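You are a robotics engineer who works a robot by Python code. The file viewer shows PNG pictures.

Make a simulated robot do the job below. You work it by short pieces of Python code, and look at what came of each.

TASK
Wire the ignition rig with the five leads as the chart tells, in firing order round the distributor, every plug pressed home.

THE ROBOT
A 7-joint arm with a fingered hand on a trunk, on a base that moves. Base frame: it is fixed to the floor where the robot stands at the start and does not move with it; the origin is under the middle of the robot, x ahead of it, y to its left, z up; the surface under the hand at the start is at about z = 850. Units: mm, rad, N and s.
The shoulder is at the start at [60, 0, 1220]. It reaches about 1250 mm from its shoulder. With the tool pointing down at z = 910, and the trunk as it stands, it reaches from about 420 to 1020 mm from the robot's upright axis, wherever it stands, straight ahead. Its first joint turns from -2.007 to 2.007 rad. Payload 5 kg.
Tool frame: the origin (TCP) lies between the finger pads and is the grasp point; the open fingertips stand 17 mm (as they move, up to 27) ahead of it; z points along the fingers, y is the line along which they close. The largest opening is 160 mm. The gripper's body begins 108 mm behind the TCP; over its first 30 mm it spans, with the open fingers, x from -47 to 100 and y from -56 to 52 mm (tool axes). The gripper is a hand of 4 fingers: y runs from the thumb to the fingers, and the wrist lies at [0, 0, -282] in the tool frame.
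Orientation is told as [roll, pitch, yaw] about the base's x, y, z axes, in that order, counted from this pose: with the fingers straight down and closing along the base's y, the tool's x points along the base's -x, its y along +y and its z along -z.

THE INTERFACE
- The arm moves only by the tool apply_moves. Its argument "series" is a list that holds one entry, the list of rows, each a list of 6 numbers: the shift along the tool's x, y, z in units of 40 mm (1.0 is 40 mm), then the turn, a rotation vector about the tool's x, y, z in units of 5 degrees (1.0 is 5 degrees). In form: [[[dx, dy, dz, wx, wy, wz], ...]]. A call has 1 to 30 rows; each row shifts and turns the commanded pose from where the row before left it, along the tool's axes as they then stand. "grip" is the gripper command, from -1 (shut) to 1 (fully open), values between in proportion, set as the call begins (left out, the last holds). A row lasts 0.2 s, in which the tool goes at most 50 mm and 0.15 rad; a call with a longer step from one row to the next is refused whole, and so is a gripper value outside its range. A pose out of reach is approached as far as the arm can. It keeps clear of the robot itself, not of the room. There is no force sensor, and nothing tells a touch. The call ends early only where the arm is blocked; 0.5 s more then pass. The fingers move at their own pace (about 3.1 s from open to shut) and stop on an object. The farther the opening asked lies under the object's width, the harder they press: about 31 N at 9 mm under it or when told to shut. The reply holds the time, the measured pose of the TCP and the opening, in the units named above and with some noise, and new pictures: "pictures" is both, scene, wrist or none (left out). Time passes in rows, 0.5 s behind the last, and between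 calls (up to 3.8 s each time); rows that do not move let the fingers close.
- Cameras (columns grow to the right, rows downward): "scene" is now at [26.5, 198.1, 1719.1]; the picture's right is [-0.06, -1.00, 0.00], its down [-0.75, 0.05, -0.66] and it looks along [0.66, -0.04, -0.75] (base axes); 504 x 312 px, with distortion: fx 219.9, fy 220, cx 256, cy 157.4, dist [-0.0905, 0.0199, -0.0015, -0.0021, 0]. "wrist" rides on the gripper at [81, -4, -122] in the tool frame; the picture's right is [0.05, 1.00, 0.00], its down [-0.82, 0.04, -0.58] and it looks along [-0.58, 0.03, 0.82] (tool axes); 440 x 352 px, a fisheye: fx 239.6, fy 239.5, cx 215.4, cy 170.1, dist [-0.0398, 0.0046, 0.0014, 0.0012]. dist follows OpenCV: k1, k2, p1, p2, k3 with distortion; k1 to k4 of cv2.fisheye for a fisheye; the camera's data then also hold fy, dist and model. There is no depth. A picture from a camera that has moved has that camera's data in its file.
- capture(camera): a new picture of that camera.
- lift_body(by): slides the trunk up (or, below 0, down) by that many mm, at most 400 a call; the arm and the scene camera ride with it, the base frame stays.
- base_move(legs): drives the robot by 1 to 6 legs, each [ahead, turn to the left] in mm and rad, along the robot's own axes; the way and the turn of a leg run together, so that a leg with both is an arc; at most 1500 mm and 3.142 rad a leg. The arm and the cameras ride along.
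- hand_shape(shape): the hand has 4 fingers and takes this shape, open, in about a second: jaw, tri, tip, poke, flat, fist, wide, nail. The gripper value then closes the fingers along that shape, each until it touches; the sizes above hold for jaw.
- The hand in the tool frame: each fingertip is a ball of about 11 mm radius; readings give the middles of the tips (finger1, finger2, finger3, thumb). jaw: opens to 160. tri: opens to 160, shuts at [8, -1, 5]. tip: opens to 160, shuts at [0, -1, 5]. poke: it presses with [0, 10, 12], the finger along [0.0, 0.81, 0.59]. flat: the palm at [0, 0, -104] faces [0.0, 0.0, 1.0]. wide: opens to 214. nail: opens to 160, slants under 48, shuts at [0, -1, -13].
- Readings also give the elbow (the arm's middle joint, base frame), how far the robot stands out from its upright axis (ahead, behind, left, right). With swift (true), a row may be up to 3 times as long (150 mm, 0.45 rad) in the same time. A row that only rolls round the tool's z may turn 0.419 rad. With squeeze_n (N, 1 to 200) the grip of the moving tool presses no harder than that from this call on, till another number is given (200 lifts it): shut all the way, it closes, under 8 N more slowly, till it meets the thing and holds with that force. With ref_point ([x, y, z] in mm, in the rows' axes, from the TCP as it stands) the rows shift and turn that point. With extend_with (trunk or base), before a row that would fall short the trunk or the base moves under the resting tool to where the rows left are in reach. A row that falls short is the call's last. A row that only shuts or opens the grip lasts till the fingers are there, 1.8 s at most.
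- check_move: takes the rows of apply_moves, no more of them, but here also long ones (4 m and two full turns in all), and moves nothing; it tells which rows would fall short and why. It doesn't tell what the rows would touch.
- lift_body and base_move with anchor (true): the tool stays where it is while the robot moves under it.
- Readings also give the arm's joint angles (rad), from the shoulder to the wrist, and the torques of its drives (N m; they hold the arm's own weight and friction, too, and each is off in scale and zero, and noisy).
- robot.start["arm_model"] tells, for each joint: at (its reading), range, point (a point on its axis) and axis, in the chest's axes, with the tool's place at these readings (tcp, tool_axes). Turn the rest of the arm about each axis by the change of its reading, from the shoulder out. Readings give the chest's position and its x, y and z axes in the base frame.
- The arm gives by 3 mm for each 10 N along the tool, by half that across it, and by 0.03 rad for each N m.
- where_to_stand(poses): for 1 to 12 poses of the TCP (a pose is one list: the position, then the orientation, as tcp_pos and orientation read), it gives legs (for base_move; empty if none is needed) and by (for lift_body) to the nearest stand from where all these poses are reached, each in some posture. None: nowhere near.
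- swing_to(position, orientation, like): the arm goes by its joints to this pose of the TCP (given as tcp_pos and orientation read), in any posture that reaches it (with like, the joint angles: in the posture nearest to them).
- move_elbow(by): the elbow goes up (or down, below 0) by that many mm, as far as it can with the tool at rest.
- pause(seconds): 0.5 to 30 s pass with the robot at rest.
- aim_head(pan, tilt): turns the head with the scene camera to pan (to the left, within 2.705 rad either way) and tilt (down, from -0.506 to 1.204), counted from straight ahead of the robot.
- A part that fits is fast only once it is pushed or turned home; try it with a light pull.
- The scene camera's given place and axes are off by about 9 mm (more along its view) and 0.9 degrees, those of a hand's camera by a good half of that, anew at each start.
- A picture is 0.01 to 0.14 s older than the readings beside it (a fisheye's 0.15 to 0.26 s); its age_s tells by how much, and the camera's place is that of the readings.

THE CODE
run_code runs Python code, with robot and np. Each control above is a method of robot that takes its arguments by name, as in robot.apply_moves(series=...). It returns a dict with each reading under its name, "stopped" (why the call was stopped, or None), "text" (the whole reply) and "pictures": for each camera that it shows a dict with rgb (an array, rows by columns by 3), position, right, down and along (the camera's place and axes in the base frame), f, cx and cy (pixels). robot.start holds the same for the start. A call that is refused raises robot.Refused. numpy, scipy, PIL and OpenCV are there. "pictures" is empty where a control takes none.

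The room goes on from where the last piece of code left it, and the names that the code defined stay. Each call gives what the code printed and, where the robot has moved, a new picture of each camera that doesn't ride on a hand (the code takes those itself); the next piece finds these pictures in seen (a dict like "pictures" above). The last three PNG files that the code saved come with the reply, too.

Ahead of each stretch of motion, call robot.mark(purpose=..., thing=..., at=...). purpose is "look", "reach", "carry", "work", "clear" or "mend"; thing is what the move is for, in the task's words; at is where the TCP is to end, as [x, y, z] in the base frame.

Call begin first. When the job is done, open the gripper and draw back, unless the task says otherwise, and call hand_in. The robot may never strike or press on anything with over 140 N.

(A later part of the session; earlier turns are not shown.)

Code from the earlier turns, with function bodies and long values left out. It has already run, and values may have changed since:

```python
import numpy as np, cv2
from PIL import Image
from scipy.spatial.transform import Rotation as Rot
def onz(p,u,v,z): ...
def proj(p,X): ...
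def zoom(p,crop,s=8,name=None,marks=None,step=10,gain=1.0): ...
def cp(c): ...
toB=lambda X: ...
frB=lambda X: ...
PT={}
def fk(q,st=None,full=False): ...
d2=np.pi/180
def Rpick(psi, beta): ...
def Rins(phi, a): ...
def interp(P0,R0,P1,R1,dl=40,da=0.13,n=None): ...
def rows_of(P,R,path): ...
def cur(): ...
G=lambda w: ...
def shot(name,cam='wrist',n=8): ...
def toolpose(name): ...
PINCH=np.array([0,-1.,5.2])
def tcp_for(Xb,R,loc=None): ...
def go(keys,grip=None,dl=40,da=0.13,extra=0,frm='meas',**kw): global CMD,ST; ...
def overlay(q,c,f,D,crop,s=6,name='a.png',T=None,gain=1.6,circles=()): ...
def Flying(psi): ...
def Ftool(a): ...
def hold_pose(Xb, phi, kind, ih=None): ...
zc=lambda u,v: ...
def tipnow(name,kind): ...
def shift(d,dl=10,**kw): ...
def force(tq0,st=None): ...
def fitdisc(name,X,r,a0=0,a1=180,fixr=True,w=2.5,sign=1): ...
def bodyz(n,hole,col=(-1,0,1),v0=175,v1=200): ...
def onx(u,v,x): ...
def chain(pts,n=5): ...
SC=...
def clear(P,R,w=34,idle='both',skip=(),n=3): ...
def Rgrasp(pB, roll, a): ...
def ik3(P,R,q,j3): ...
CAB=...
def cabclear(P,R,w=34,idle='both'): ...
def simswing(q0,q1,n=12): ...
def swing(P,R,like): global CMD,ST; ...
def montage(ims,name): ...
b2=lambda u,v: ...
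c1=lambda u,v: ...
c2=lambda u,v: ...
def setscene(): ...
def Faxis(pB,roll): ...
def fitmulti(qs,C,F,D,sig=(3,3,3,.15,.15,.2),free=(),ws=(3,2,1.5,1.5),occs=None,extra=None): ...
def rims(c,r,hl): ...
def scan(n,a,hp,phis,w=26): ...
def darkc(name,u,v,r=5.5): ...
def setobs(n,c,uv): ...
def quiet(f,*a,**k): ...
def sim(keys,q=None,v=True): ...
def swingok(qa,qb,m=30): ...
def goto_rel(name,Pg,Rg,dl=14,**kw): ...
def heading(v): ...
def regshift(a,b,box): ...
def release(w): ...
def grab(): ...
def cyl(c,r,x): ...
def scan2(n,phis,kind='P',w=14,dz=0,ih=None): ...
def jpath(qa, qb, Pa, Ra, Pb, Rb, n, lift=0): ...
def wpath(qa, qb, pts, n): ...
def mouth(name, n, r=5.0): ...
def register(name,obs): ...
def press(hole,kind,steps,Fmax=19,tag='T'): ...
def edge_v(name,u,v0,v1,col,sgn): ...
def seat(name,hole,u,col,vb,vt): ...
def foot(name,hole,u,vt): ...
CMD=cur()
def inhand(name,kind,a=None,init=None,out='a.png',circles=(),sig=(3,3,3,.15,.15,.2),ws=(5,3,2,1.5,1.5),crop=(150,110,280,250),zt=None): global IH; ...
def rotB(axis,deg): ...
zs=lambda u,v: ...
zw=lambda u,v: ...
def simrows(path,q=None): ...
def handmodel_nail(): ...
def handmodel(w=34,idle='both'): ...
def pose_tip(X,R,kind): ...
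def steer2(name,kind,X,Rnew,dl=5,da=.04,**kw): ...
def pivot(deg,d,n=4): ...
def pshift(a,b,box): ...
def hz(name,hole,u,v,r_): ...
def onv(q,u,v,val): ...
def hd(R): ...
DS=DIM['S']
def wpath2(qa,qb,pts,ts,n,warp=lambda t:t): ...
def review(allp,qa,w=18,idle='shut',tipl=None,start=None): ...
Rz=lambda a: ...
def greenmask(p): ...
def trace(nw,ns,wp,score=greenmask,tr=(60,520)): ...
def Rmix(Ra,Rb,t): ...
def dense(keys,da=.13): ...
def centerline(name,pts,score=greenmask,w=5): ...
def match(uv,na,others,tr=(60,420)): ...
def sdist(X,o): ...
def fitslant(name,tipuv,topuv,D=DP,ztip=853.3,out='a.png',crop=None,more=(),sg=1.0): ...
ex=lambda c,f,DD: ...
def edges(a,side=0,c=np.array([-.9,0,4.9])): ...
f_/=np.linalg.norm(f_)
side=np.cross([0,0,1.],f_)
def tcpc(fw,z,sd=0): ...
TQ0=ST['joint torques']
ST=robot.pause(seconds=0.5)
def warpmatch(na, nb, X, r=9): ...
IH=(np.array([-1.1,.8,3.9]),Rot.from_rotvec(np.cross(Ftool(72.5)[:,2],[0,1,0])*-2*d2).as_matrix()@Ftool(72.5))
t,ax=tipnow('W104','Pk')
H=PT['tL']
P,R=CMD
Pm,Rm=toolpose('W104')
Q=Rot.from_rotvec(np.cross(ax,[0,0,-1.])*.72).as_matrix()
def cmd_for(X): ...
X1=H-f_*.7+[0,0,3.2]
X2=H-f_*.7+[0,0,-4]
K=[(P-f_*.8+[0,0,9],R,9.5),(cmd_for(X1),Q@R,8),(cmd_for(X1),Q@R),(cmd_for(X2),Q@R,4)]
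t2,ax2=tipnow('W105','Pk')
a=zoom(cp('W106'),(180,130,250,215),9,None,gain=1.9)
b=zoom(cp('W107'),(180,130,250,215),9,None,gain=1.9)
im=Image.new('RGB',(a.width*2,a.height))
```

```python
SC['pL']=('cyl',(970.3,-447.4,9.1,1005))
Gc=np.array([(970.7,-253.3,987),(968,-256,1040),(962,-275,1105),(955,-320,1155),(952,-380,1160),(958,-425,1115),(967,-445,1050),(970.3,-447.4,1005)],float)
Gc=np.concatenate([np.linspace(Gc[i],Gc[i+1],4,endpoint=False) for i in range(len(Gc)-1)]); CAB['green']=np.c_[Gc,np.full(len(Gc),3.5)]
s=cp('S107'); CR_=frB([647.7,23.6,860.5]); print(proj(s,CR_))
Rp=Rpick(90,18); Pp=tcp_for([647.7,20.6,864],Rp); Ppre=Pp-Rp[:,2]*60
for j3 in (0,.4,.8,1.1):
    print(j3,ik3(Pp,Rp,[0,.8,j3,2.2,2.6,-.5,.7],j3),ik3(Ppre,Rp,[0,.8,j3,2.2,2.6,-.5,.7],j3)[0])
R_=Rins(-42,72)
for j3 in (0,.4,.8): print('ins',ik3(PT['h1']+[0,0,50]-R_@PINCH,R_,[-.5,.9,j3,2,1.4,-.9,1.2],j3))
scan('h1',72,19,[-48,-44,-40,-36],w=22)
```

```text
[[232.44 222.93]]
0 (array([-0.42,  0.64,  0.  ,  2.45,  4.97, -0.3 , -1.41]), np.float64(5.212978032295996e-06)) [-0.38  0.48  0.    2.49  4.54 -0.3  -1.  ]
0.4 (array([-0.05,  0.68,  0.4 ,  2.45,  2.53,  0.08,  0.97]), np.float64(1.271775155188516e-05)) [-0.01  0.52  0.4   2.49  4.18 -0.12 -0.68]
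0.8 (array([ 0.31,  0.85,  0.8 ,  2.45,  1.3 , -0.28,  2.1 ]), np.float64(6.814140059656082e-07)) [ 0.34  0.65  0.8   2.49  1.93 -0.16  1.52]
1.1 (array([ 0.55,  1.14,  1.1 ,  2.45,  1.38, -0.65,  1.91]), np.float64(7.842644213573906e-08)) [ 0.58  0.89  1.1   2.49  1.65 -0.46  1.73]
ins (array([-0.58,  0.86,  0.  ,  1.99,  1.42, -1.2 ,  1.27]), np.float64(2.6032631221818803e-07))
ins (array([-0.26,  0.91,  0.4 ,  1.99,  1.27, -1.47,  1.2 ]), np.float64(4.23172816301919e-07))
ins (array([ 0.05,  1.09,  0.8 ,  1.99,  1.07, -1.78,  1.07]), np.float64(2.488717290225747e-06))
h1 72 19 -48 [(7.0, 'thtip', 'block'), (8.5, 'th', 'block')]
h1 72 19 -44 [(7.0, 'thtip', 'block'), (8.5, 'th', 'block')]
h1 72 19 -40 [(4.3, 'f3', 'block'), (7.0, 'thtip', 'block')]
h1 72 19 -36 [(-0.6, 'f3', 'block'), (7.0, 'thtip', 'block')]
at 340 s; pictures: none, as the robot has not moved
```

```python
P,R=CMD
k1=(P+frB([-16,12,4]),R,10); k2=(P+frB([-48,16,18]),R,20); k3=(P+frB([-105,25,40]),Rmix(R,Rins(-45,55),1),30)
qa=review(dense([k1,k2,k3]),np.array(ST['joint angles']),w=23,idle='both')
qb,e=ik3(Ppre,Rp,[.5,.8,1,2.4,1.6,-.4,1.7],1.0); print(qb,e,toB(fk(qb,full=True)[2][3]))
simswing(qa,qb)
review(interp(Ppre,Rp,Pp,Rp,16)+interp(Pp,Rp,Pp+[0,0,45],Rp,16),qb,start=(Ppre,Rp));
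```

```text
[ 963. -442.  988.] (-46, 71) 7 0.0 [ 0.04  0.81 -0.    2.2   0.8  -1.14  1.43  0.  ] (1.0, 'thtip', 'pL') (7.7, 'th', 'blue') 
[ 957. -438.  989.] (-46, 71) 7 0.0 [ 0.03  0.8   0.    2.21  0.8  -1.14  1.44  0.  ] (2.5, 'thtip', 'pL') (7.3, 'th', 'blue') 
[ 952. -434.  990.] (-46, 71) 7 0.0 [ 0.03  0.8   0.    2.23  0.81 -1.15  1.44  0.  ] (2.4, 'th', 'p4') (5.3, 'th', 'blue') 
[ 936. -432.  997.] (-46, 71) 18 0.0 [ 0.03  0.77  0.    2.27  0.8  -1.17  1.46  0.  ] (11.0, 'thtip', 'pL') (14.7, 'th', 'blue') 
[ 920. -430. 1004.] (-46, 71) 18 0.0 [ 0.02  0.75  0.01  2.31  0.8  -1.18  1.47  0.  ] (22.0, 'thtip', 'pL') (27.8, 'th', 'blue') 
[ 901. -427. 1012.] (-46, 65) 21 0.092 [ 0.05  0.67  0.02  2.36  0.81 -1.07  1.44  0.  ] (38.9, 'thtip', 'pL') (43.6, 'thtip', 'green') 
[ 882. -424. 1019.] (-45, 60) 21 0.092 [ 0.08  0.59  0.03  2.39  0.82 -0.96  1.41  0.  ] (57.6, 'thtip', 'pL') (60.9, 'thtip', 'green') 
[ 863. -421. 1026.] (-45, 55) 21 0.092 [ 0.1   0.52  0.04  2.42  0.84 -0.83  1.37  0.  ] (77.1, 'thtip', 'pL') (78.7, 'thtip', 'green') 
[ 0.5   0.79  1.    2.49  1.71 -0.34  1.7 ] 8.073055374728972e-05 [ 625.24 -377.31 1553.27]
0.0 [ 863. -421. 1026.] [(75.1, 'thtip', 'block')] (76.1, 'th', 'blue')
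0.08 [ 848. -394.  996.] [(53.7, 'thtip', 'block')] (83.8, 'th', 'blue')
0.17 [ 831. -364.  968.] [(50.9, 'thtip', 'block')] (96.5, 'th', 'blue')
0.25 [ 813. -332.  944.] [(49.7, 'f3', 'table')] (107.7, 'th', 'green')
0.33 [ 794. -298.  924.] [(29.4, 'f3', 'table')] (119.8, 'th', 'green')
0.42 [ 775. -263.  908.] [(14.4, 'f3', 'table')] (138.5, 'th', 'green')
0.5 [ 755. -226.  896.] [(5.0, 'f3', 'table')] (153.6, 'th', 'yellow')
0.58 [ 735. -188.  889.] [(1.3, 'f3', 'table')] (168.2, 'th', 'yellow')
0.67 [ 716. -150.  886.] [(3.5, 'f3', 'table')] (186.9, 'th', 'yellow')
0.75 [ 697. -111.  889.] [(11.2, 'f1', 'table')] (208.3, 'th', 'yellow')
0.83 [679. -73. 897.] [(21.2, 'f1', 'table')] (231.5, 'th', 'yellow')
0.92 [662. -36. 909.] [(41.3, 'f2tip', 'table')] (255.8, 'th', 'yellow')
1.0 [647.   0. 926.] [(58.7, 'thtip', 'table')] (280.7, 'th', 'yellow')
[647.   5. 912.] (90, 18) 15 0.0 [ 0.45  0.8   0.95  2.48  1.62 -0.32  1.79  0.  ] (44.4, 'thtip', 'table') (286.9, 'palm', 'yellow') 
[647.  10. 897.] (90, 18) 15 0.0 [ 0.41  0.83  0.91  2.47  1.51 -0.32  1.89  0.  ] (30.2, 'thtip', 'table') (287.0, 'palm', 'yellow') 
[647.  14. 883.] (90, 18) 15 0.0 [ 0.39  0.87  0.89  2.46  1.42 -0.33  1.97  0.  ] (15.9, 'thtip', 'table') (287.2, 'palm', 'yellow') 
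[647.  19. 869.] (90, 18) 15 0.0 [ 0.37  0.91  0.88  2.45  1.34 -0.36  2.04  0.  ] (1.6, 'thtip', 'table') (288.0, 'palm', 'yellow') 
[647.  19. 884.] (90, 18) 15 0.0 [ 0.37  0.86  0.88  2.46  1.42 -0.33  1.98  0.  ] (16.6, 'thtip', 'table') (289.0, 'palm', 'yellow') 
[647.  19. 899.] (90, 18) 15 0.0 [ 0.38  0.81  0.89  2.46  1.53 -0.3   1.9   0.  ] (31.6, 'thtip', 'table') (290.7, 'palm', 'yellow') 
[647.  19. 914.] (90, 18) 15 0.0 [ 0.39  0.78  0.92  2.47  1.64 -0.3   1.8   0.  ] (46.6, 'thtip', 'table') (292.4, 'palm', 'yellow')
at 340 s; pictures: none, as the robot has not moved
```

```python
k1=(P+frB([-15,9.5,8]),R,9); k2=(P+frB([-46,13,20]),R,20); k3=(P+frB([-105,25,50]),Rins(-45,55),30)
qa=review(dense([k1,k2,k3]),np.array(ST['joint angles']),w=23,idle='open')
for X in ([665,-25,985],[690,-50,990]):
    Ph=frB(X); qb,e=ik3(Ph,Rp,[.5,.8,1,2.4,1.6,-.4,1.7],1.15); print(qb,e,min(clear(*fk(qa+(qb-qa)*t),n=1)[0] for t in np.linspace(0,1,15)))
    review(interp(Ph,Rp,Ppre,Rp,30)+interp(Ppre,Rp,Pp,Rp,30),qb,start=(Ph,Rp))
```

```text
[ 963. -443.  989.] (-46, 71) 6 0.0 [ 0.04  0.81 -0.    2.2   0.79 -1.13  1.43  0.  ] (0.4, 'thtip', 'pL') (8.3, 'th', 'blue') 
[ 958. -440.  992.] (-46, 71) 6 0.0 [ 0.03  0.8  -0.    2.21  0.8  -1.14  1.43  0.  ] (1.1, 'thtip', 'pL') (8.7, 'th', 'blue') 
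[ 953. -436.  994.] (-46, 71) 6 0.0 [ 0.03  0.79  0.    2.23  0.8  -1.14  1.44  0.  ] (3.2, 'thtip', 'pL') (7.2, 'th', 'blue') 
[ 937. -435. 1000.] (-46, 71) 17 0.0 [ 0.03  0.77  0.    2.27  0.8  -1.16  1.45  0.  ] (7.9, 'thtip', 'pL') (15.1, 'th', 'blue') 
[ 922. -433. 1006.] (-46, 71) 17 0.0 [ 0.03  0.75  0.    2.31  0.8  -1.17  1.47  0.  ] (18.5, 'thtip', 'pL') (24.8, 'thtip', 'green') 
[ 902. -429. 1016.] (-46, 65) 22 0.092 [ 0.05  0.66  0.02  2.36  0.81 -1.06  1.44  0.  ] (37.3, 'thtip', 'pL') (41.1, 'thtip', 'green') 
[ 883. -425. 1026.] (-45, 60) 22 0.092 [ 0.08  0.58  0.03  2.39  0.82 -0.94  1.4   0.  ] (58.2, 'thtip', 'pL') (59.2, 'thtip', 'green') 
[ 863. -421. 1036.] (-45, 55) 22 0.092 [ 0.1   0.49  0.04  2.43  0.86 -0.82  1.35  0.  ] (79.8, 'thtip', 'pL') (77.8, 'thtip', 'green') 
[ 0.68  0.69  1.15  2.47  2.19 -0.4   1.22] 1.4963378804721928e-07 (41.0, 'f3', 'table')
[659. -17. 965.] (90, 18) 22 0.0 [ 0.59  0.68  1.05  2.48  2.12 -0.33  1.3   0.  ] (97.7, 'f1', 'table') (267.4, 'th', 'yellow') 
[653.  -8. 946.] (90, 18) 22 0.0 [ 0.47  0.66  0.93  2.48  2.04 -0.25  1.39  0.  ] (78.4, 'thtip', 'table') (275.8, 'th', 'yellow') 
[647.   0. 926.] (90, 18) 22 0.0 [ 0.33  0.65  0.79  2.49  1.95 -0.15  1.5   0.  ] (58.7, 'thtip', 'table') (285.6, 'th', 'yellow') 
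[647.   7. 907.] (90, 18) 20 0.0 [ 0.16  0.63  0.61  2.48  1.87 -0.05  1.6   0.  ] (39.7, 'thtip', 'table') (287.0, 'palm', 'yellow') 
[647.  13. 888.] (90, 18) 20 0.0 [-0.09  0.62  0.35  2.47  1.85  0.1   1.66  0.  ] (20.7, 'thtip', 'table') (287.1, 'palm', 'yellow') 
[647.  19. 869.] (90, 18) 20 0.0 [-0.24  0.65  0.2   2.45  1.95  0.18  1.58  0.  ] (1.6, 'thtip', 'table') (288.0, 'palm', 'yellow') 
[ 0.75  0.7   1.15  2.42  2.28 -0.43  1.06] 4.373402717504578e-08 (44.9, 'f3', 'table')
[679. -37. 974.] (90, 18) 23 0.0 [ 0.66  0.68  1.07  2.44  2.24 -0.37  1.13  0.  ] (100.9, 'f1', 'table') (241.1, 'th', 'yellow') 
[668. -25. 958.] (90, 18) 23 0.0 [ 0.56  0.67  0.99  2.46  2.19 -0.3   1.2   0.  ] (87.7, 'f1', 'table') (254.7, 'th', 'yellow') 
[658. -12. 942.] (90, 18) 23 0.0 [ 0.44  0.65  0.88  2.48  2.13 -0.22  1.29  0.  ] (74.7, 'thtip', 'table') (269.6, 'th', 'yellow') 
[647.   0. 926.] (90, 18) 23 0.0 [ 0.29  0.62  0.74  2.49  2.07 -0.12  1.39  0.  ] (58.7, 'thtip', 'table') (285.6, 'th', 'yellow') 
[647.   7. 907.] (90, 18) 20 0.0 [ 0.14  0.62  0.58  2.48  2.02 -0.04  1.45  0.  ] (39.7, 'thtip', 'table') (287.0, 'palm', 'yellow') 
[647.  13. 888.] (90, 18) 20 0.0 [-0.03  0.63  0.41  2.47  2.01  0.06  1.48  0.  ] (20.7, 'thtip', 'table') (287.1, 'palm', 'yellow') 
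[647.  19. 869.] (90, 18) 20 0.0 [-0.17  0.66  0.27  2.45  2.06  0.14  1.46  0.  ] (1.6, 'thtip', 'table') (288.0, 'palm', 'yellow')
at 340 s; pictures: none, as the robot has not moved
```

```python
keys=[k1,k2,(P+frB([-100,35,42]),Rins(-47,52),30),(frB([775,-230,995]),Rins(-62,22),45),(frB([690,-70,960]),Rins(-80,-4),45),(Ppre,Rp,35)]
qa=review(dense(keys+[(Pp,Rp,20)]),np.array(ST['joint angles']),w=31,idle='open')
r_=robot.check_move(series=[rows_of(*CMD,dense(keys+[(Pp,Rp,30)]))]); print(r_['text'])
```

```text
[ 963. -443.  989.] (-46, 71) 6 0.0 [ 0.04  0.81 -0.    2.2   0.79 -1.13  1.43  0.  ] (4.4, 'th', 'p4') (6.3, 'th', 'blue') 
[ 958. -440.  992.] (-46, 71) 6 0.0 [ 0.03  0.8  -0.    2.21  0.8  -1.14  1.43  0.  ] (4.8, 'th', 'p4') (6.4, 'th', 'blue') 
[ 953. -436.  994.] (-46, 71) 6 0.0 [ 0.03  0.79  0.    2.23  0.8  -1.14  1.44  0.  ] (6.3, 'th', 'p4') (4.6, 'th', 'blue') 
[ 937. -435. 1000.] (-46, 71) 17 0.0 [ 0.03  0.77  0.    2.27  0.8  -1.16  1.45  0.  ] (9.4, 'thtip', 'pL') (12.3, 'th', 'blue') 
[ 922. -433. 1006.] (-46, 71) 17 0.0 [ 0.03  0.75  0.    2.31  0.8  -1.17  1.47  0.  ] (18.7, 'thtip', 'pL') (24.6, 'th', 'blue') 
[ 904. -426. 1014.] (-46, 64) 21 0.11 [ 0.05  0.66  0.03  2.34  0.84 -1.04  1.42  0.  ] (36.8, 'thtip', 'pL') (37.8, 'th', 'blue') 
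[ 886. -418. 1021.] (-47, 58) 21 0.11 [ 0.07  0.58  0.04  2.37  0.89 -0.9   1.36  0.  ] (56.3, 'thtip', 'pL') (52.5, 'th', 'blue') 
[ 868. -411. 1028.] (-47, 52) 21 0.11 [ 0.08  0.5   0.05  2.39  0.97 -0.76  1.29  0.  ] (73.7, 'thtip', 'block') (68.4, 'th', 'blue') 
[ 849. -375. 1022.] (-49, 46) 41 0.117 [ 0.03  0.46  0.06  2.39  1.17 -0.67  1.19  0.  ] (73.4, 'thtip', 'block') (79.0, 'th', 'green') 
[ 831. -339. 1015.] (-52, 40) 41 0.117 [-0.01  0.43  0.08  2.38  1.4  -0.61  1.07  0.  ] (78.2, 'thtip', 'block') (83.0, 'th', 'green') 
[ 812. -302. 1008.] (-55, 34) 41 0.117 [-0.03  0.42  0.11  2.37  1.64 -0.56  0.93  0.  ] (86.6, 'thtip', 'block') (95.9, 'th', 'green') 
[ 794. -266. 1002.] (-58, 28) 41 0.117 [-0.03  0.4   0.16  2.36  1.88 -0.54  0.79  0.  ] (97.7, 'thtip', 'block') (115.4, 'th', 'green') 
[ 775. -230.  995.] (-62, 22) 41 0.117 [-0.    0.4   0.23  2.34  2.09 -0.54  0.67  0.  ] (111.0, 'thtip', 'block') (126.9, 'th', 'yellow') 
[ 758. -198.  988.] (-63, 17) 37 0.11 [ 0.02  0.4   0.29  2.35  2.23 -0.52  0.64  0.  ] (121.0, 'thtip', 'table') (141.3, 'th', 'yellow') 
[ 741. -166.  981.] (-64, 12) 37 0.11 [ 0.05  0.41  0.35  2.35  2.36 -0.49  0.62  0.  ] (114.1, 'thtip', 'table') (158.7, 'th', 'yellow') 
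[ 724. -134.  974.] (-64, 6) 37 0.11 [ 0.08  0.42  0.42  2.36  2.48 -0.46  0.61  0.  ] (107.0, 'thtip', 'table') (178.0, 'th', 'yellow') 
[ 707. -102.  967.] (-47, 1) 37 0.11 [ 0.12  0.44  0.48  2.37  2.58 -0.42  0.6   0.  ] (99.8, 'thtip', 'table') (198.9, 'th', 'yellow') 
[690. -70. 960.] (100, 4) 37 0.11 [ 0.15  0.46  0.54  2.39  2.67 -0.37  0.61  0.  ] (92.5, 'thtip', 'table') (221.1, 'th', 'yellow') 
[676. -47. 949.] (95, 9) 30 0.1 [ 0.17  0.49  0.57  2.42  2.72 -0.28  0.63  0.  ] (81.3, 'thtip', 'table') (239.9, 'th', 'yellow') 
[661. -23. 937.] (92, 13) 30 0.1 [ 0.18  0.53  0.6   2.45  2.76 -0.18  0.66  0.  ] (70.1, 'thtip', 'table') (260.1, 'th', 'yellow') 
[647.   0. 926.] (90, 18) 30 0.1 [ 0.18  0.57  0.61  2.49  2.79 -0.06  0.69  0.  ] (58.7, 'thtip', 'table') (281.7, 'th', 'yellow') 
[647.   5. 912.] (90, 18) 15 0.0 [ 0.12  0.6   0.56  2.48  2.79 -0.03  0.69  0.  ] (44.4, 'thtip', 'table') (285.1, 'th', 'yellow') 
[647.  10. 897.] (90, 18) 15 0.0 [0.07 0.63 0.51 2.47 2.78 0.01 0.7  0.  ] (30.2, 'thtip', 'table') (287.0, 'palm', 'yellow') 
[647.  14. 883.] (90, 18) 15 0.0 [0.02 0.66 0.47 2.46 2.79 0.04 0.7  0.  ] (15.9, 'thtip', 'table') (287.2, 'palm', 'yellow') 
[647.  19. 869.] (90, 18) 15 0.0 [-0.02  0.69  0.43  2.45  2.79  0.07  0.7   0.  ] (1.6, 'thtip', 'table') (288.0, 'palm', 'yellow') 
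every row is in reach
fingertips at the last pose, as now bent (base frame): [[503.0, 217.0, 857.0], [567.0, 278.0, 864.0], [481.0, 270.0, 875.0], [597.0, 291.0, 867.0]]
at 340 s; pictures: scene
```

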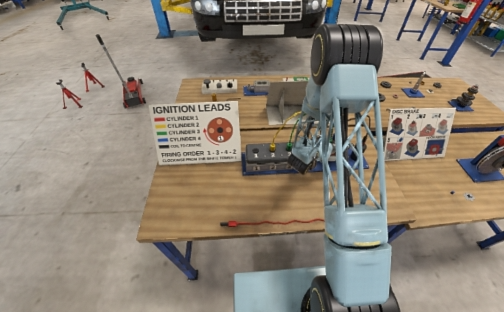

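```python
robot.mark(purpose='clear',thing='green lead plug in the left tower',at=list(k2[0]))
release(24)
if ST['fingertips'][0][1]<110: go([],extra=1,frm='cmd')
go(keys[:2],frm='cmd'); shot('W108')
robot.mark(purpose='reach',thing='spark plug end of the red lead',at=list(Pp))
go(keys[2:],grip=G(32),frm='cmd'); shot('W109'); shot('S109','scene')
FR_=Flying(90)
overlay(cp('W109'),CR_,FR_,DS,(110,70,310,250),5,'a.png'); zoom(cp('W108'),(60,0,360,260),3.5,'b.png',gain=1.4); zoom(cp('S109'),(200,90,410,240),6,'c.png')
```

```text
t 341.9 stop None tcpB [ 968.57 -444.58  986.7 ] grip 25.6 q [0.04, 0.817, -0.005, 2.183, 0.794, -1.131, 1.426] tips [[30.0, 122.4, -13.3], [-0.2, 22.5, 5.5], [-29.9, 115.2, -5.3], [-0.5, -25.3, 5.2]] tq [0.48, -32.73, -0.91, -6.41, -0.31, -1.75, -0.26]
   off aim [0.58 1.31 0.25] [-0.08  0.1  -0.19]
t 343.4 stop None tcpB [ 921.55 -433.06 1007.3 ] grip 25.3 q [0.028, 0.752, 0.005, 2.306, 0.796, -1.176, 1.463] tips [[29.6, 123.7, -14.8], [-0.2, 22.5, 5.5], [-29.4, 125.3, -15.6], [-0.5, -25.3, 5.2]] tq [-0.52, -29.43, -0.7, -5.31, -0.21, -1.79, -0.27]
   off aim [-0.44 -0.17  0.85] [-0.08  0.1  -0.19]
t 347.0 stop None tcpB [646.08   1.3  927.  ] grip 32.8 q [0.195, 0.585, 0.641, 2.485, 2.489, -0.075, 0.988] tips [[30.4, 124.5, -14.7], [-0.1, 26.9, 5.3], [-29.4, 125.3, -15.6], [0.3, -28.9, 3.9]] tq [-0.4, -22.5, 4.83, -4.84, -0.13, 0.95, -0.06]
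   off aim [-0.62  0.85  0.99] [0.01 0.3  0.04]
at 347 s; pictures: scene, a.png, b.png, c.png
```

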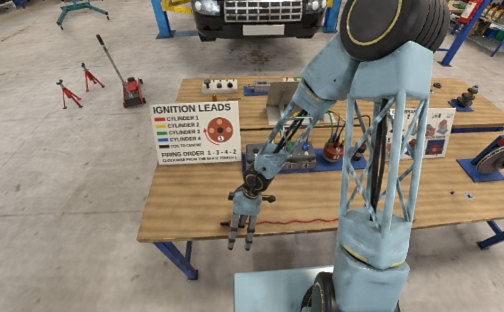

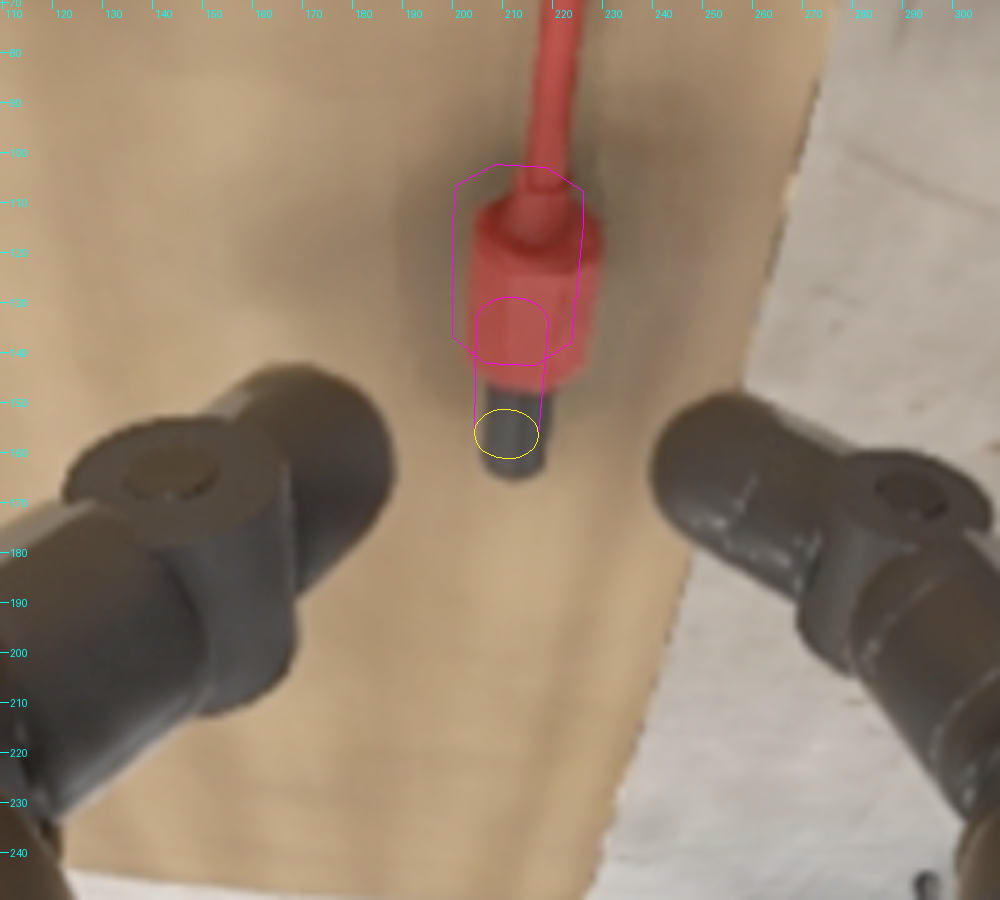

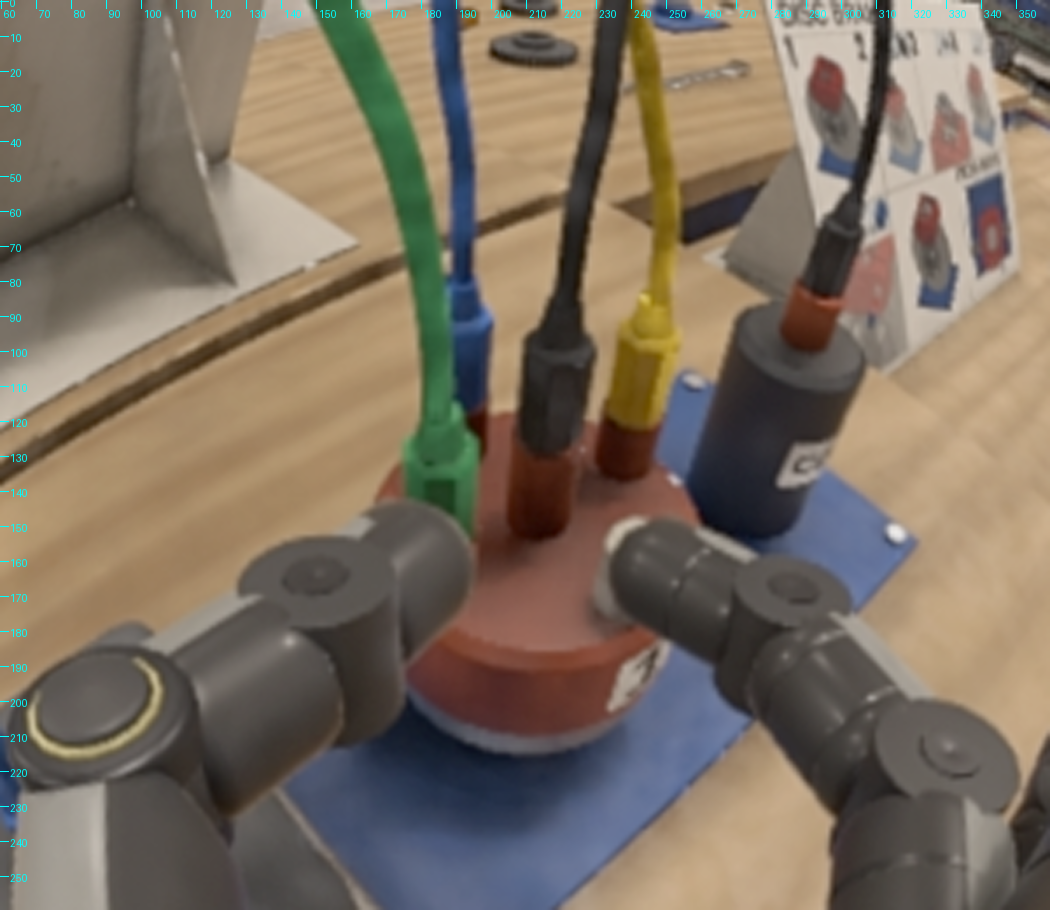

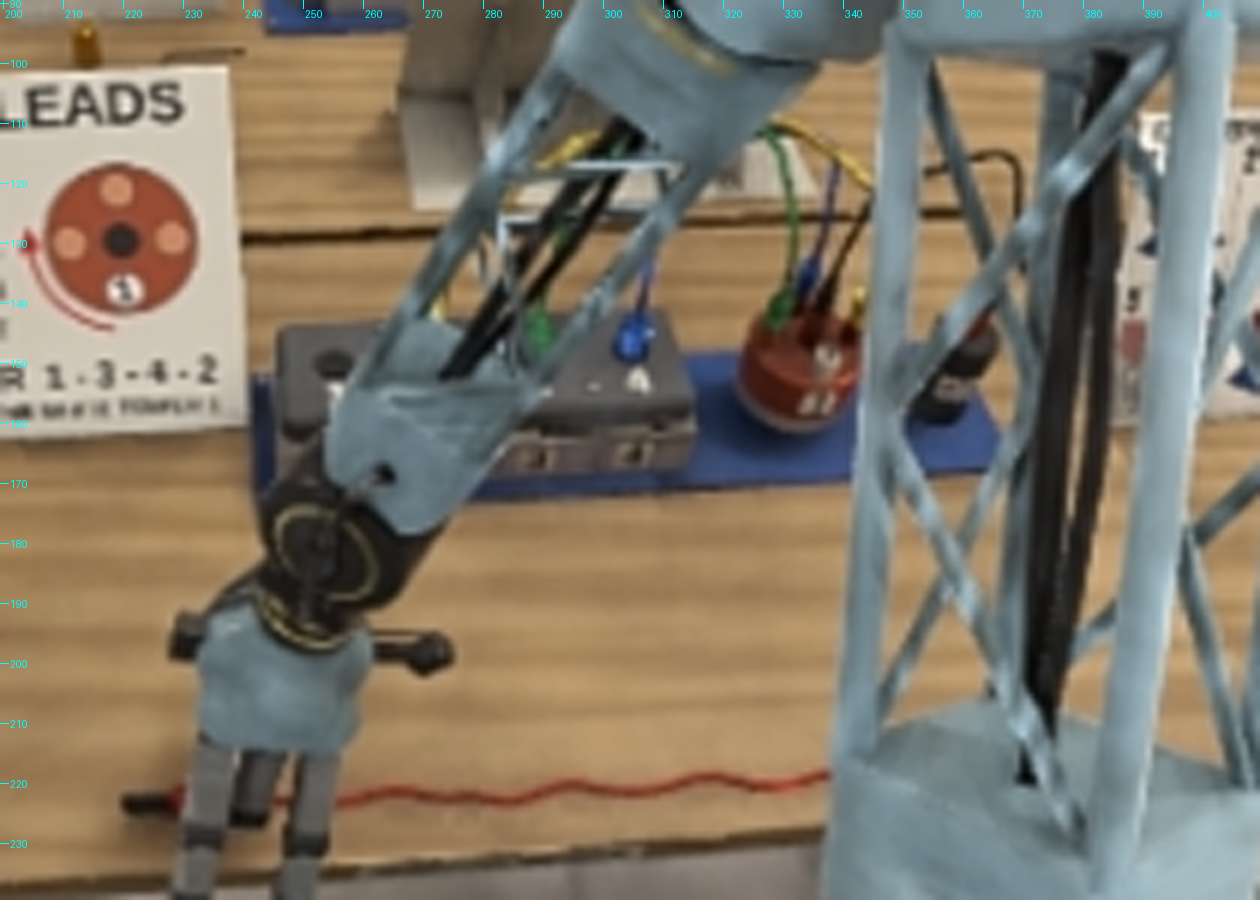

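```python
ex=lambda c,f,DD:np.array([(c[2]-861.2)/.7,f[2,2]/.02])
C0=onz(cp('W109'),215.8,127.5,861.2)
c,f,DD,T,e=fitmulti([cp('W109')],C0,FR_,DS,extra=ex,free=('A','L','Ls'),ws=(4,3,2,1.5)); print(toB(c),toB(f[:,2]),toB(f[:,0]),e,DD); CR_,FR_=c,f
psi=np.degrees(np.arctan2(*toB(f[:,2])[1::-1])); print(psi)
Rp=Rpick(psi,18); X=toB(c-f[:,2]*3.5); X[2]=863.6; Pp=tcp_for(X,Rp)
goto_rel('W109',Pp,Rp,dl=16); shot('W110')
P,R=toolpose('W110')
c,f,DD,T,e=fitmulti([cp('W109'),cp('W110')],CR_,FR_,DS,extra=ex); print(toB(c),e,R.T@(c-P),'pinch in plug',f.T@(P+R@PINCH-c))
overlay(cp('W110'),c,f,DS,(150,110,280,240),7,'a.png',T[1])
```

```text
[644.64  28.99 861.37] [0.03 1.   0.  ] [ 0.06 -0.    1.  ] 0.10255906884740584 {'A': 10.870738465971291, 'L': 28.062502855055815, 'rs': 6.55, 'Ls': 32.89096019228168, 'rb': 5.3, 'Lb': 10.0}
88.07637559583351
t 348.2 stop None tcpB [645.8   22.37 870.3 ] grip 33.5 q [-0.094, 0.677, 0.363, 2.461, 2.51, 0.115, 1.031] tips [[30.4, 124.5, -14.7], [0.6, 26.3, 6.3], [-29.4, 125.3, -15.6], [-0.2, -27.6, 3.1]] tq [-0.98, -23.45, 2.59, -1.02, -0.1, -0.03, -0.01]
   off aim [ 1.64 -0.36  2.8 ] [ 0.2 -0.2  0. ]
[645.91  34.32 855.81] 0.3543948813132136 [-7.26 -0.07 17.32] pinch in plug [  9.44   0.85 -10.52]
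at 348 s; pictures: scene, a.png
```

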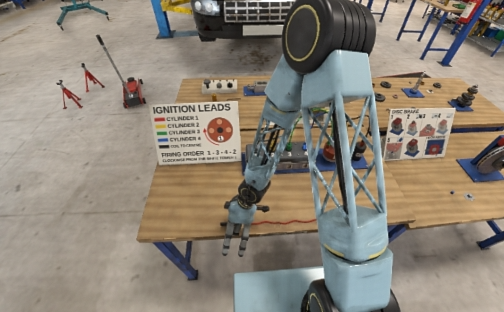

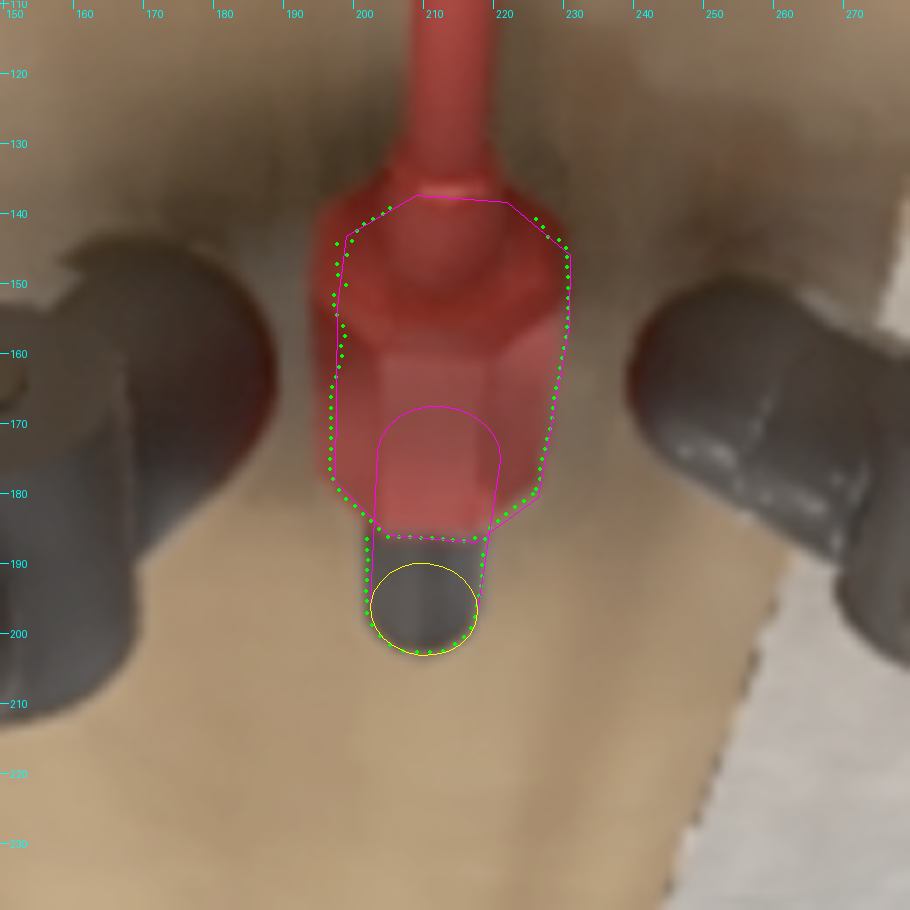

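```python
grab()
robot.mark(purpose='carry',thing='red lead spark plug to cylinder 1',at=list(PT['h1']+[0,0,60]))
P,R=CMD; go([(P+[0,0,14],R,7),(P+frB([6,-3,42]),R,14)],frm='cmd'); shot('W111')
inhand('W111','S',init=(np.array([-2.2,-1.5,8.5]),Ftool(72)),sig=(1.5,1.5,1.5,.1,.1,.2),ws=(4,3,2,1.5,1.5))
```

```text
t 348.9 stop None tcpB [645.05  21.18 868.6 ] grip 25.3 q [-0.105, 0.672, 0.354, 2.463, 2.513, 0.122, 1.031] tips [[30.4, 124.5, -14.7], [-0.2, 21.2, 5.0], [-29.4, 125.3, -15.6], [-0.2, -26.3, 5.1]] tq [-0.61, -22.62, 2.8, 0.17, 0.01, -0.22, -0.02]
   off aim [ 0.88 -1.56  1.1 ] [ 0.68 -0.14 -0.11]
t 349.6 stop None tcpB [644.08  21.94 868.2 ] grip 20.5 q [-0.106, 0.674, 0.353, 2.463, 2.515, 0.122, 1.031] tips [[30.2, 119.8, -11.3], [0.4, 15.8, 4.6], [-30.0, 119.2, -9.7], [0.3, -23.3, 3.2]] tq [-0.18, -23.51, 2.96, -1.29, -0.25, -0.03, 0.08]
   off aim [-0.09 -0.79  0.7 ] [ 0.63 -0.08 -0.11]
t 351.1 stop None tcpB [649.35  18.8  910.  ] grip 19.0 q [0.068, 0.609, 0.538, 2.466, 2.482, -0.01, 1.059] tips [[29.9, 94.0, 4.9], [0.0, 16.8, 6.4], [-30.0, 100.0, 3.1], [-0.1, -21.8, 4.1]] tq [0.01, -23.88, 4.35, -4.47, -0.13, 0.79, -0.02]
   off aim [-0.81 -0.93  0.5 ] [-0.01  0.09  0.06]
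in hand: centre [-0.46 -1.92  8.36] a 72.1 side -0.2 pinch in plug [ 2.88 -0.89 -1.42] tip [-44.42  -2.1   22.59] res 0.11 | tipB [653.35  68.49 902.45] axisB [0.04 1.   0.  ]
at 351 s; pictures: scene, a.png
```

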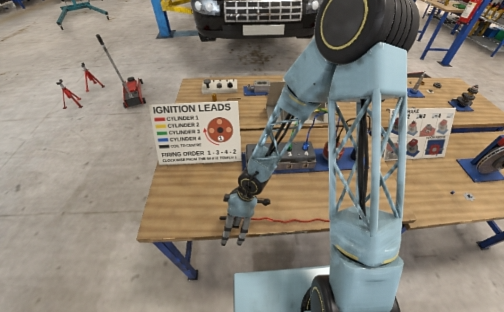

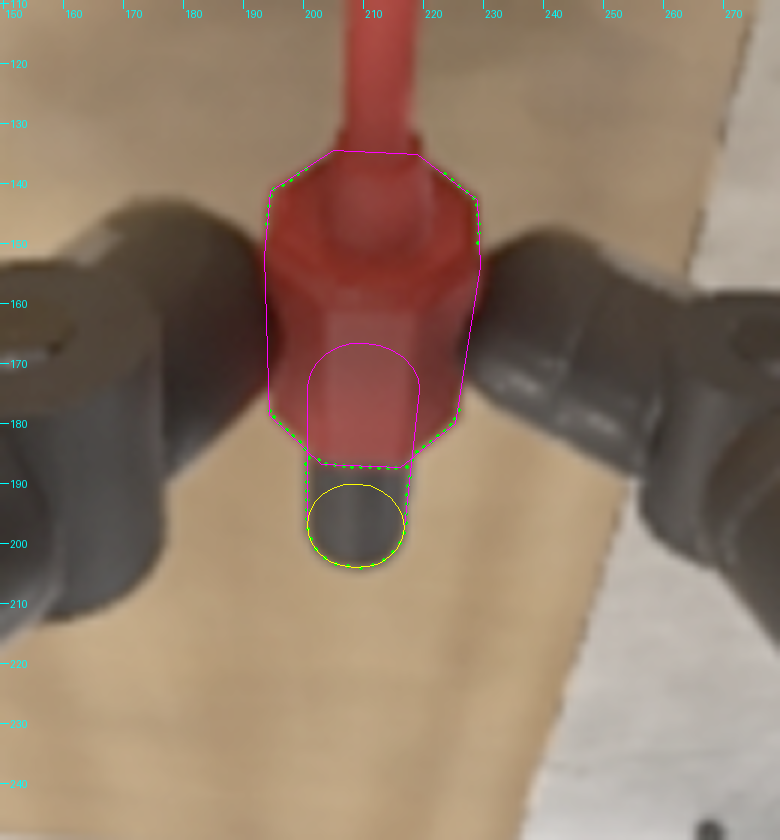

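```python
P3,R3=hold_pose(toB(PT['h1'])+[0,0,6],-44,'S'); f1_=frB([np.cos(-44*d2),np.sin(-44*d2),0]); tipl=IH[0]+IH[1][:,2]*46.3
keys=[(frB([715,20,955]),Rins(-92,12),30),(frB([815,15,995]),Rins(-90,45),35),(frB([895,-8,1015]),Rins(-66,66),30),(P3-f1_*30+[0,0,8],R3,28),(P3,R3,16)]
qa=review(dense(keys),np.array(ST['joint angles']),w=19,tipl=tipl)
```

```text
[663.  20. 919.] (88, 12) 16 0.105 [-0.    0.58  0.52  2.41  2.51 -0.15  1.09  0.  ] (51.2, 'thtip', 'table') (283.9, 'th', 'yellow') [667.  68. 906.]
[676.  20. 928.] (88, 6) 16 0.105 [-0.08  0.56  0.5   2.35  2.53 -0.28  1.12  0.  ] (60.2, 'thtip', 'table') (275.6, 'th', 'yellow') [680.  66. 910.]
[689.  20. 937.] (98, 0) 16 0.105 [-0.15  0.55  0.47  2.29  2.53 -0.42  1.16  0.  ] (69.3, 'thtip', 'table') (268.5, 'th', 'yellow') [693.  64. 914.]
[702.  20. 946.] (-92, 6) 16 0.105 [-0.21  0.56  0.44  2.22  2.52 -0.56  1.19  0.  ] (77.3, 'f3', 'table') (262.5, 'th', 'yellow') [706.  62. 919.]
[715.  20. 955.] (-92, 12) 16 0.105 [-0.27  0.58  0.41  2.15  2.51 -0.69  1.21  0.  ] (83.4, 'f3', 'table') (257.6, 'th', 'yellow') [718.  59. 924.]
[735.  19. 963.] (-91, 19) 22 0.115 [-0.33  0.61  0.39  2.06  2.49 -0.84  1.22  0.  ] (88.0, 'f3', 'table') (248.1, 'th', 'yellow') [738.  54. 927.]
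[755.  18. 971.] (-91, 25) 22 0.115 [-0.38  0.66  0.36  1.98  2.47 -0.98  1.22  0.  ] (92.9, 'f3', 'table') (240.0, 'th', 'yellow') [758.  49. 932.]
[775.  17. 979.] (-91, 32) 22 0.115 [-0.43  0.7   0.33  1.89  2.44 -1.11  1.22  0.  ] (98.1, 'f3', 'table') (233.6, 'th', 'yellow') [778.  43. 936.]
[795.  16. 987.] (-90, 38) 22 0.115 [-0.47  0.76  0.29  1.8   2.42 -1.24  1.21  0.  ] (103.6, 'f3', 'table') (224.1, 'th', 'yellow') [797.  37. 942.]
[815.  15. 995.] (-90, 45) 22 0.115 [-0.51  0.81  0.26  1.71  2.39 -1.36  1.19  0.  ] (96.7, 'thtip', 'block') (211.7, 'thtip', 'yellow') [817.  30. 948.]
[831.  10. 999.] (-85, 49) 17 0.111 [-0.54  0.83  0.24  1.7   2.31 -1.39  1.17  0.  ] (86.3, 'thtip', 'block') (200.3, 'thtip', 'yellow') [833.  23. 951.]
[ 847.    6. 1003.] (-80, 53) 17 0.111 [-0.57  0.84  0.21  1.7   2.23 -1.41  1.14  0.  ] (78.1, 'thtip', 'block') (189.8, 'thtip', 'yellow') [849.  15. 954.]
[ 863.    1. 1007.] (-75, 58) 17 0.111 [-0.59  0.86  0.19  1.71  2.15 -1.42  1.12  0.  ] (72.4, 'thtip', 'block') (180.2, 'thtip', 'yellow') [865.   7. 957.]
[ 879.   -3. 1011.] (-70, 62) 17 0.111 [-0.62  0.87  0.16  1.71  2.07 -1.43  1.1   0.  ] (69.6, 'thtip', 'block') (171.7, 'thtip', 'yellow') [881.  -1. 961.]
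[ 895.   -8. 1015.] (-66, 66) 17 0.111 [-0.64  0.88  0.13  1.73  1.98 -1.44  1.09  0.  ] (70.0, 'thtip', 'block') (164.3, 'thtip', 'yellow') [898.  -9. 965.]
[ 907.  -23. 1013.] (-60, 68) 19 0.1 [-0.64  0.87  0.11  1.8   1.88 -1.38  1.11  0.  ] (60.8, 'f2tip', 'block') (144.7, 'f2tip', 'yellow') [911. -25. 963.]
[ 919.  -38. 1011.] (-55, 69) 19 0.1 [-0.64  0.86  0.08  1.86  1.77 -1.32  1.14  0.  ] (55.2, 'f2tip', 'block') (124.1, 'f2tip', 'yellow') [923. -41. 962.]
[ 930.  -53. 1010.] (-49, 71) 19 0.1 [-0.64  0.85  0.05  1.93  1.65 -1.27  1.19  0.  ] (51.7, 'thtip', 'block') (103.7, 'f2tip', 'yellow') [936. -57. 960.]
[ 942.  -68. 1008.] (-44, 72) 19 0.1 [-0.63  0.84  0.01  1.99  1.51 -1.23  1.24  0.  ] (45.1, 'f3', 'block') (80.4, 'f1', 'yellow') [949. -72. 959.]
[ 953.  -78. 1004.] (-44, 72) 16 0.0 [-0.62  0.85  0.    1.98  1.49 -1.22  1.24  0.  ] (34.3, 'f3', 'block') (66.4, 'f1', 'yellow') [960. -83. 955.]
[ 964.  -89. 1000.] (-44, 72) 16 0.0 [-0.6   0.86 -0.01  1.97  1.47 -1.2   1.24  0.  ] (23.9, 'f3', 'block') (52.9, 'f1', 'yellow') [971. -93. 951.]
at 351 s; pictures: none, as the robot has not moved
```

```python
go(keys,frm='cmd'); shot('W112'); shot('S112','scene',n=5); TQ0=ST['joint torques']
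inhand('W112','S',init=IH,sig=(1.5,1.5,1.5,.1,.1,.2),ws=(4,3,2,1.5,1.5),circles=[(PT['h1'],15)])
zoom(cp('W112'),(0,0,440,352),2.2,'b.png',gain=1.3); zoom(cp('S112'),(200,90,410,240),6,'c.png',gain=1.2)
```

```text
t 355.8 stop None tcpB [ 963.4   -87.48 1001.7 ] grip 19.5 q [-0.555, 0.862, 0.045, 1.969, 1.456, -1.237, 1.236] tips [[29.5, 91.4, 6.7], [0.0, 16.8, 6.4], [-30.0, 95.7, 4.5], [0.6, -22.0, 2.6]] tq [0.0, -34.87, -0.64, -8.03, -0.82, -1.8, -0.19]
   off aim [-0.33  1.41  1.8 ] [-0.05 -0.05  0.04]
in hand: centre [-0.8  -1.91  9.1 ] a 75.4 side -0.6 pinch in plug [ 3.6  -0.77 -1.77] tip [-45.5   -2.37  20.77] res 0.21 | tipB [969.51 -90.4  951.48] axisB [-0.04  0.05 -1.  ]
at 356 s; pictures: scene, a.png, b.png, c.png
```

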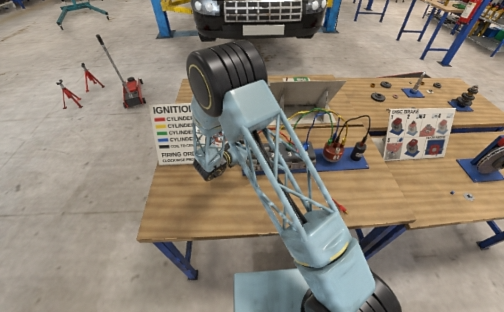

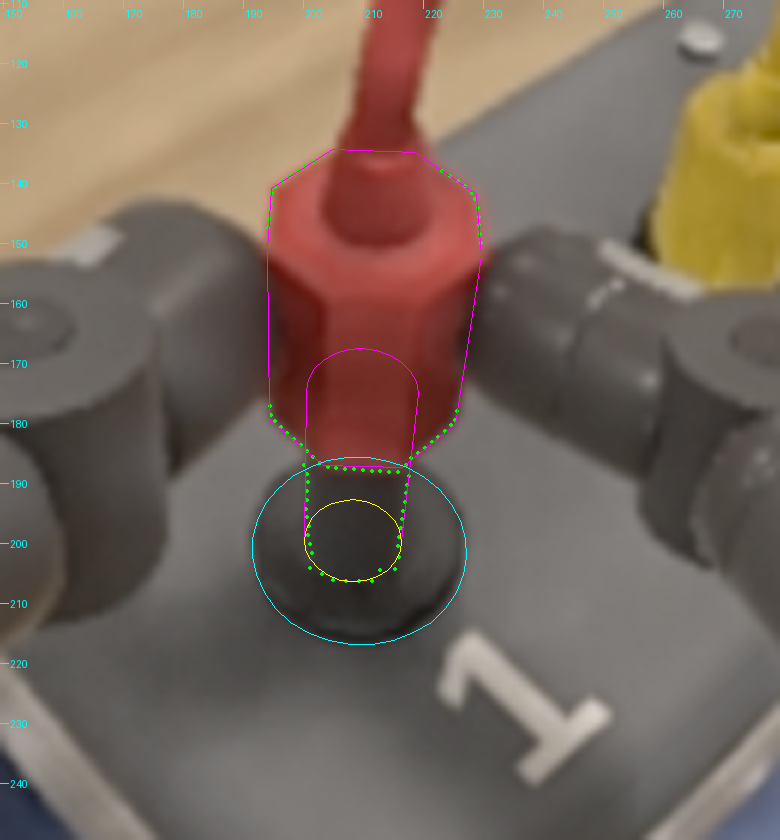

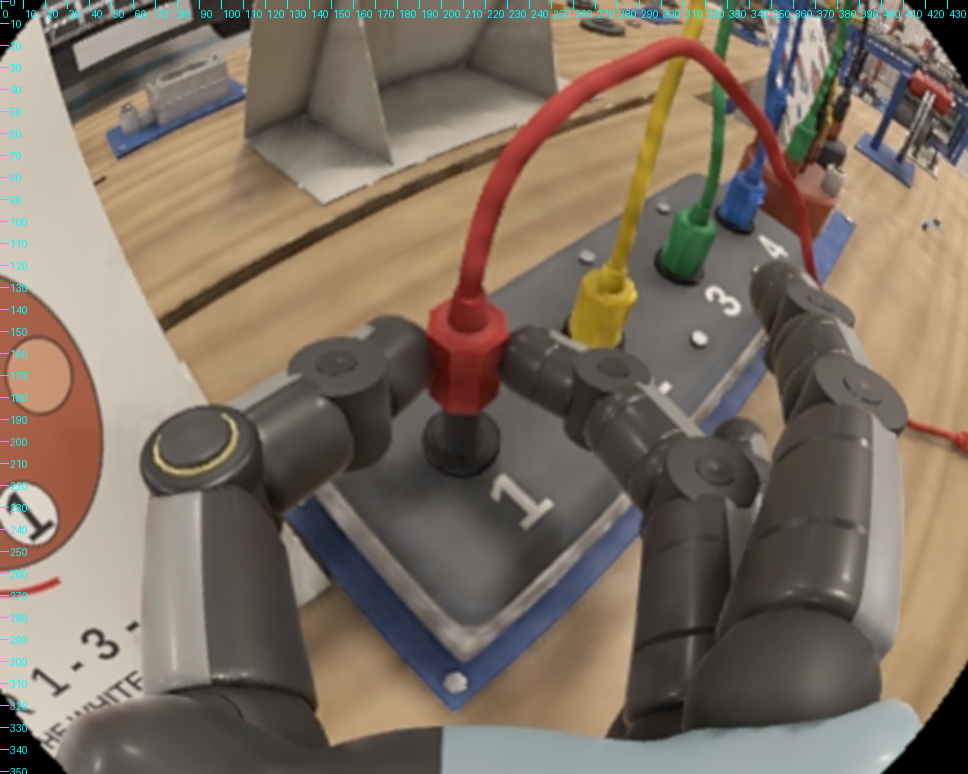

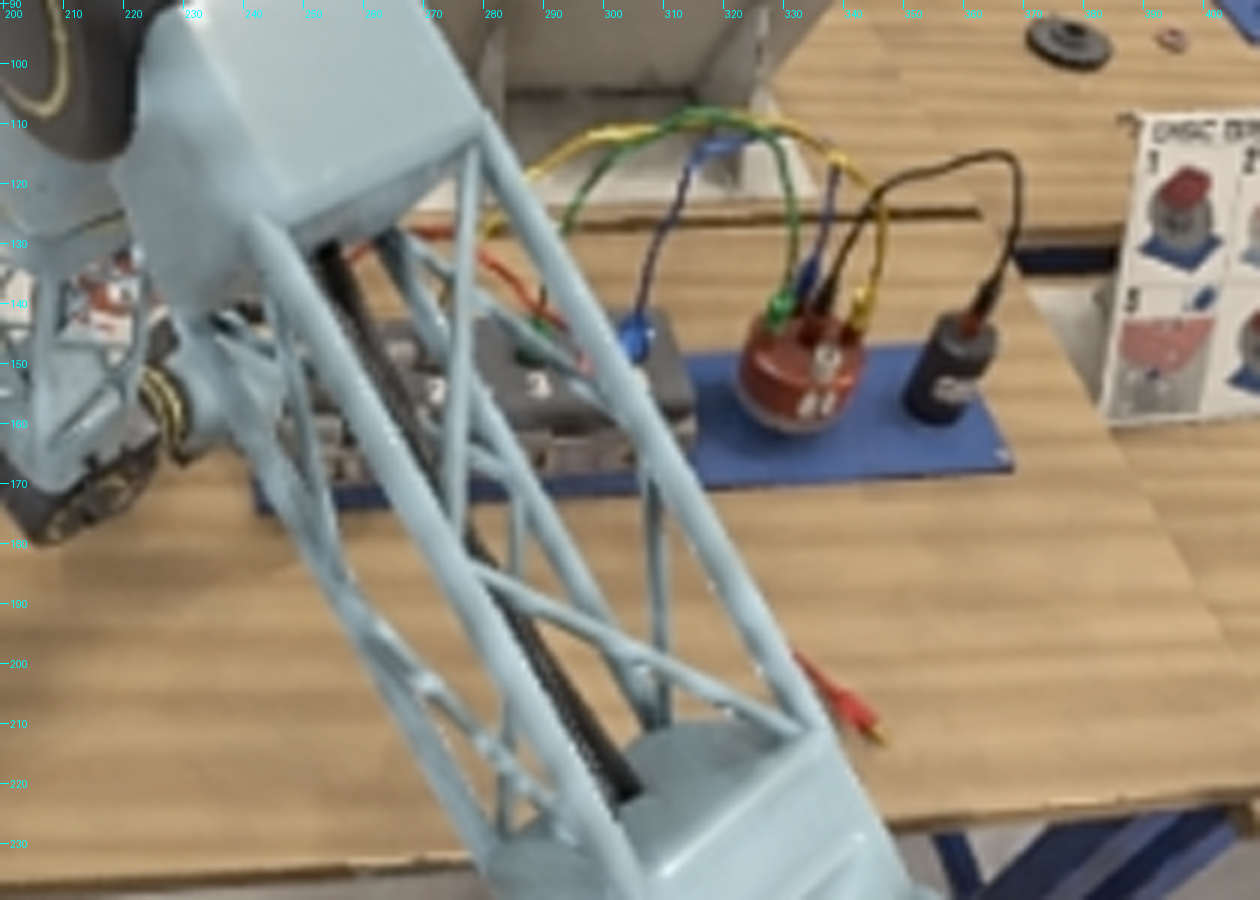

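```python
shot('W113',n=6)
inhand('W113','S',init=IH,sig=(1,1,1,.05,.05,.2),ws=(2,1.5),out='b.png')
cc,r_,e=fitdisc('W113',PT['h1']-[0,0,1],15.1,-30,210); print(toB(cc),e,toB(PT['h1']))
t,ax=tipnow('W113','S'); P,R=CMD; Pm,_=toolpose('W113'); Q=Rot.from_rotvec(np.cross(ax,[0,0,-1.])).as_matrix()
robot.mark(purpose='work',thing='red spark plug into cylinder 1',at=list(CMD[0]-[0,0,36]))
go([(cmd_for(cc+[0,0,4]),Q@R,5),(cmd_for(cc+[0,0,-2.5]),Q@R,4)],frm='cmd'); shot('W114',n=6); print(force(TQ0)); t2,ax2=tipnow('W114','S'); print(toB(t2),toB(ax2))
P,R=toolpose('W114'); overlay(cp('W114'),P+R@IH[0],R@IH[1],DS,(160,120,270,235),8,'a.png',circles=[(cc,15)])
```

```text
in hand: centre [-0.89 -1.9   9.22] a 75.3 side -0.5 pinch in plug [ 3.7  -0.75 -1.89] tip [-45.58  -2.3   20.92] res 0.21 | tipB [969.55 -90.53 951.35] axisB [-0.04  0.04 -1.  ]
[971.51 -93.27 943.68] 0.271661027482034 [970.68 -92.95 944.68]
t 357.1 stop None tcpB [964.13 -89.02 990.  ] grip 19.4 q [-0.579, 0.913, 0.026, 1.953, 1.438, -1.292, 1.278] tips [[30.5, 95.4, 4.5], [0.0, 16.8, 6.4], [-30.8, 94.7, 4.3], [0.6, -22.0, 2.6]] tq [0.15, -35.69, -1.09, -7.27, -0.82, -1.75, -0.22]
   off aim [0.38 0.42 0.69] [-0.18  0.14  0.03]
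[ 0.16  0.41 -0.08]
[971.55 -93.6  940.9 ] [ 0. -0. -1.]
at 357 s; pictures: scene, b.png, a.png
```

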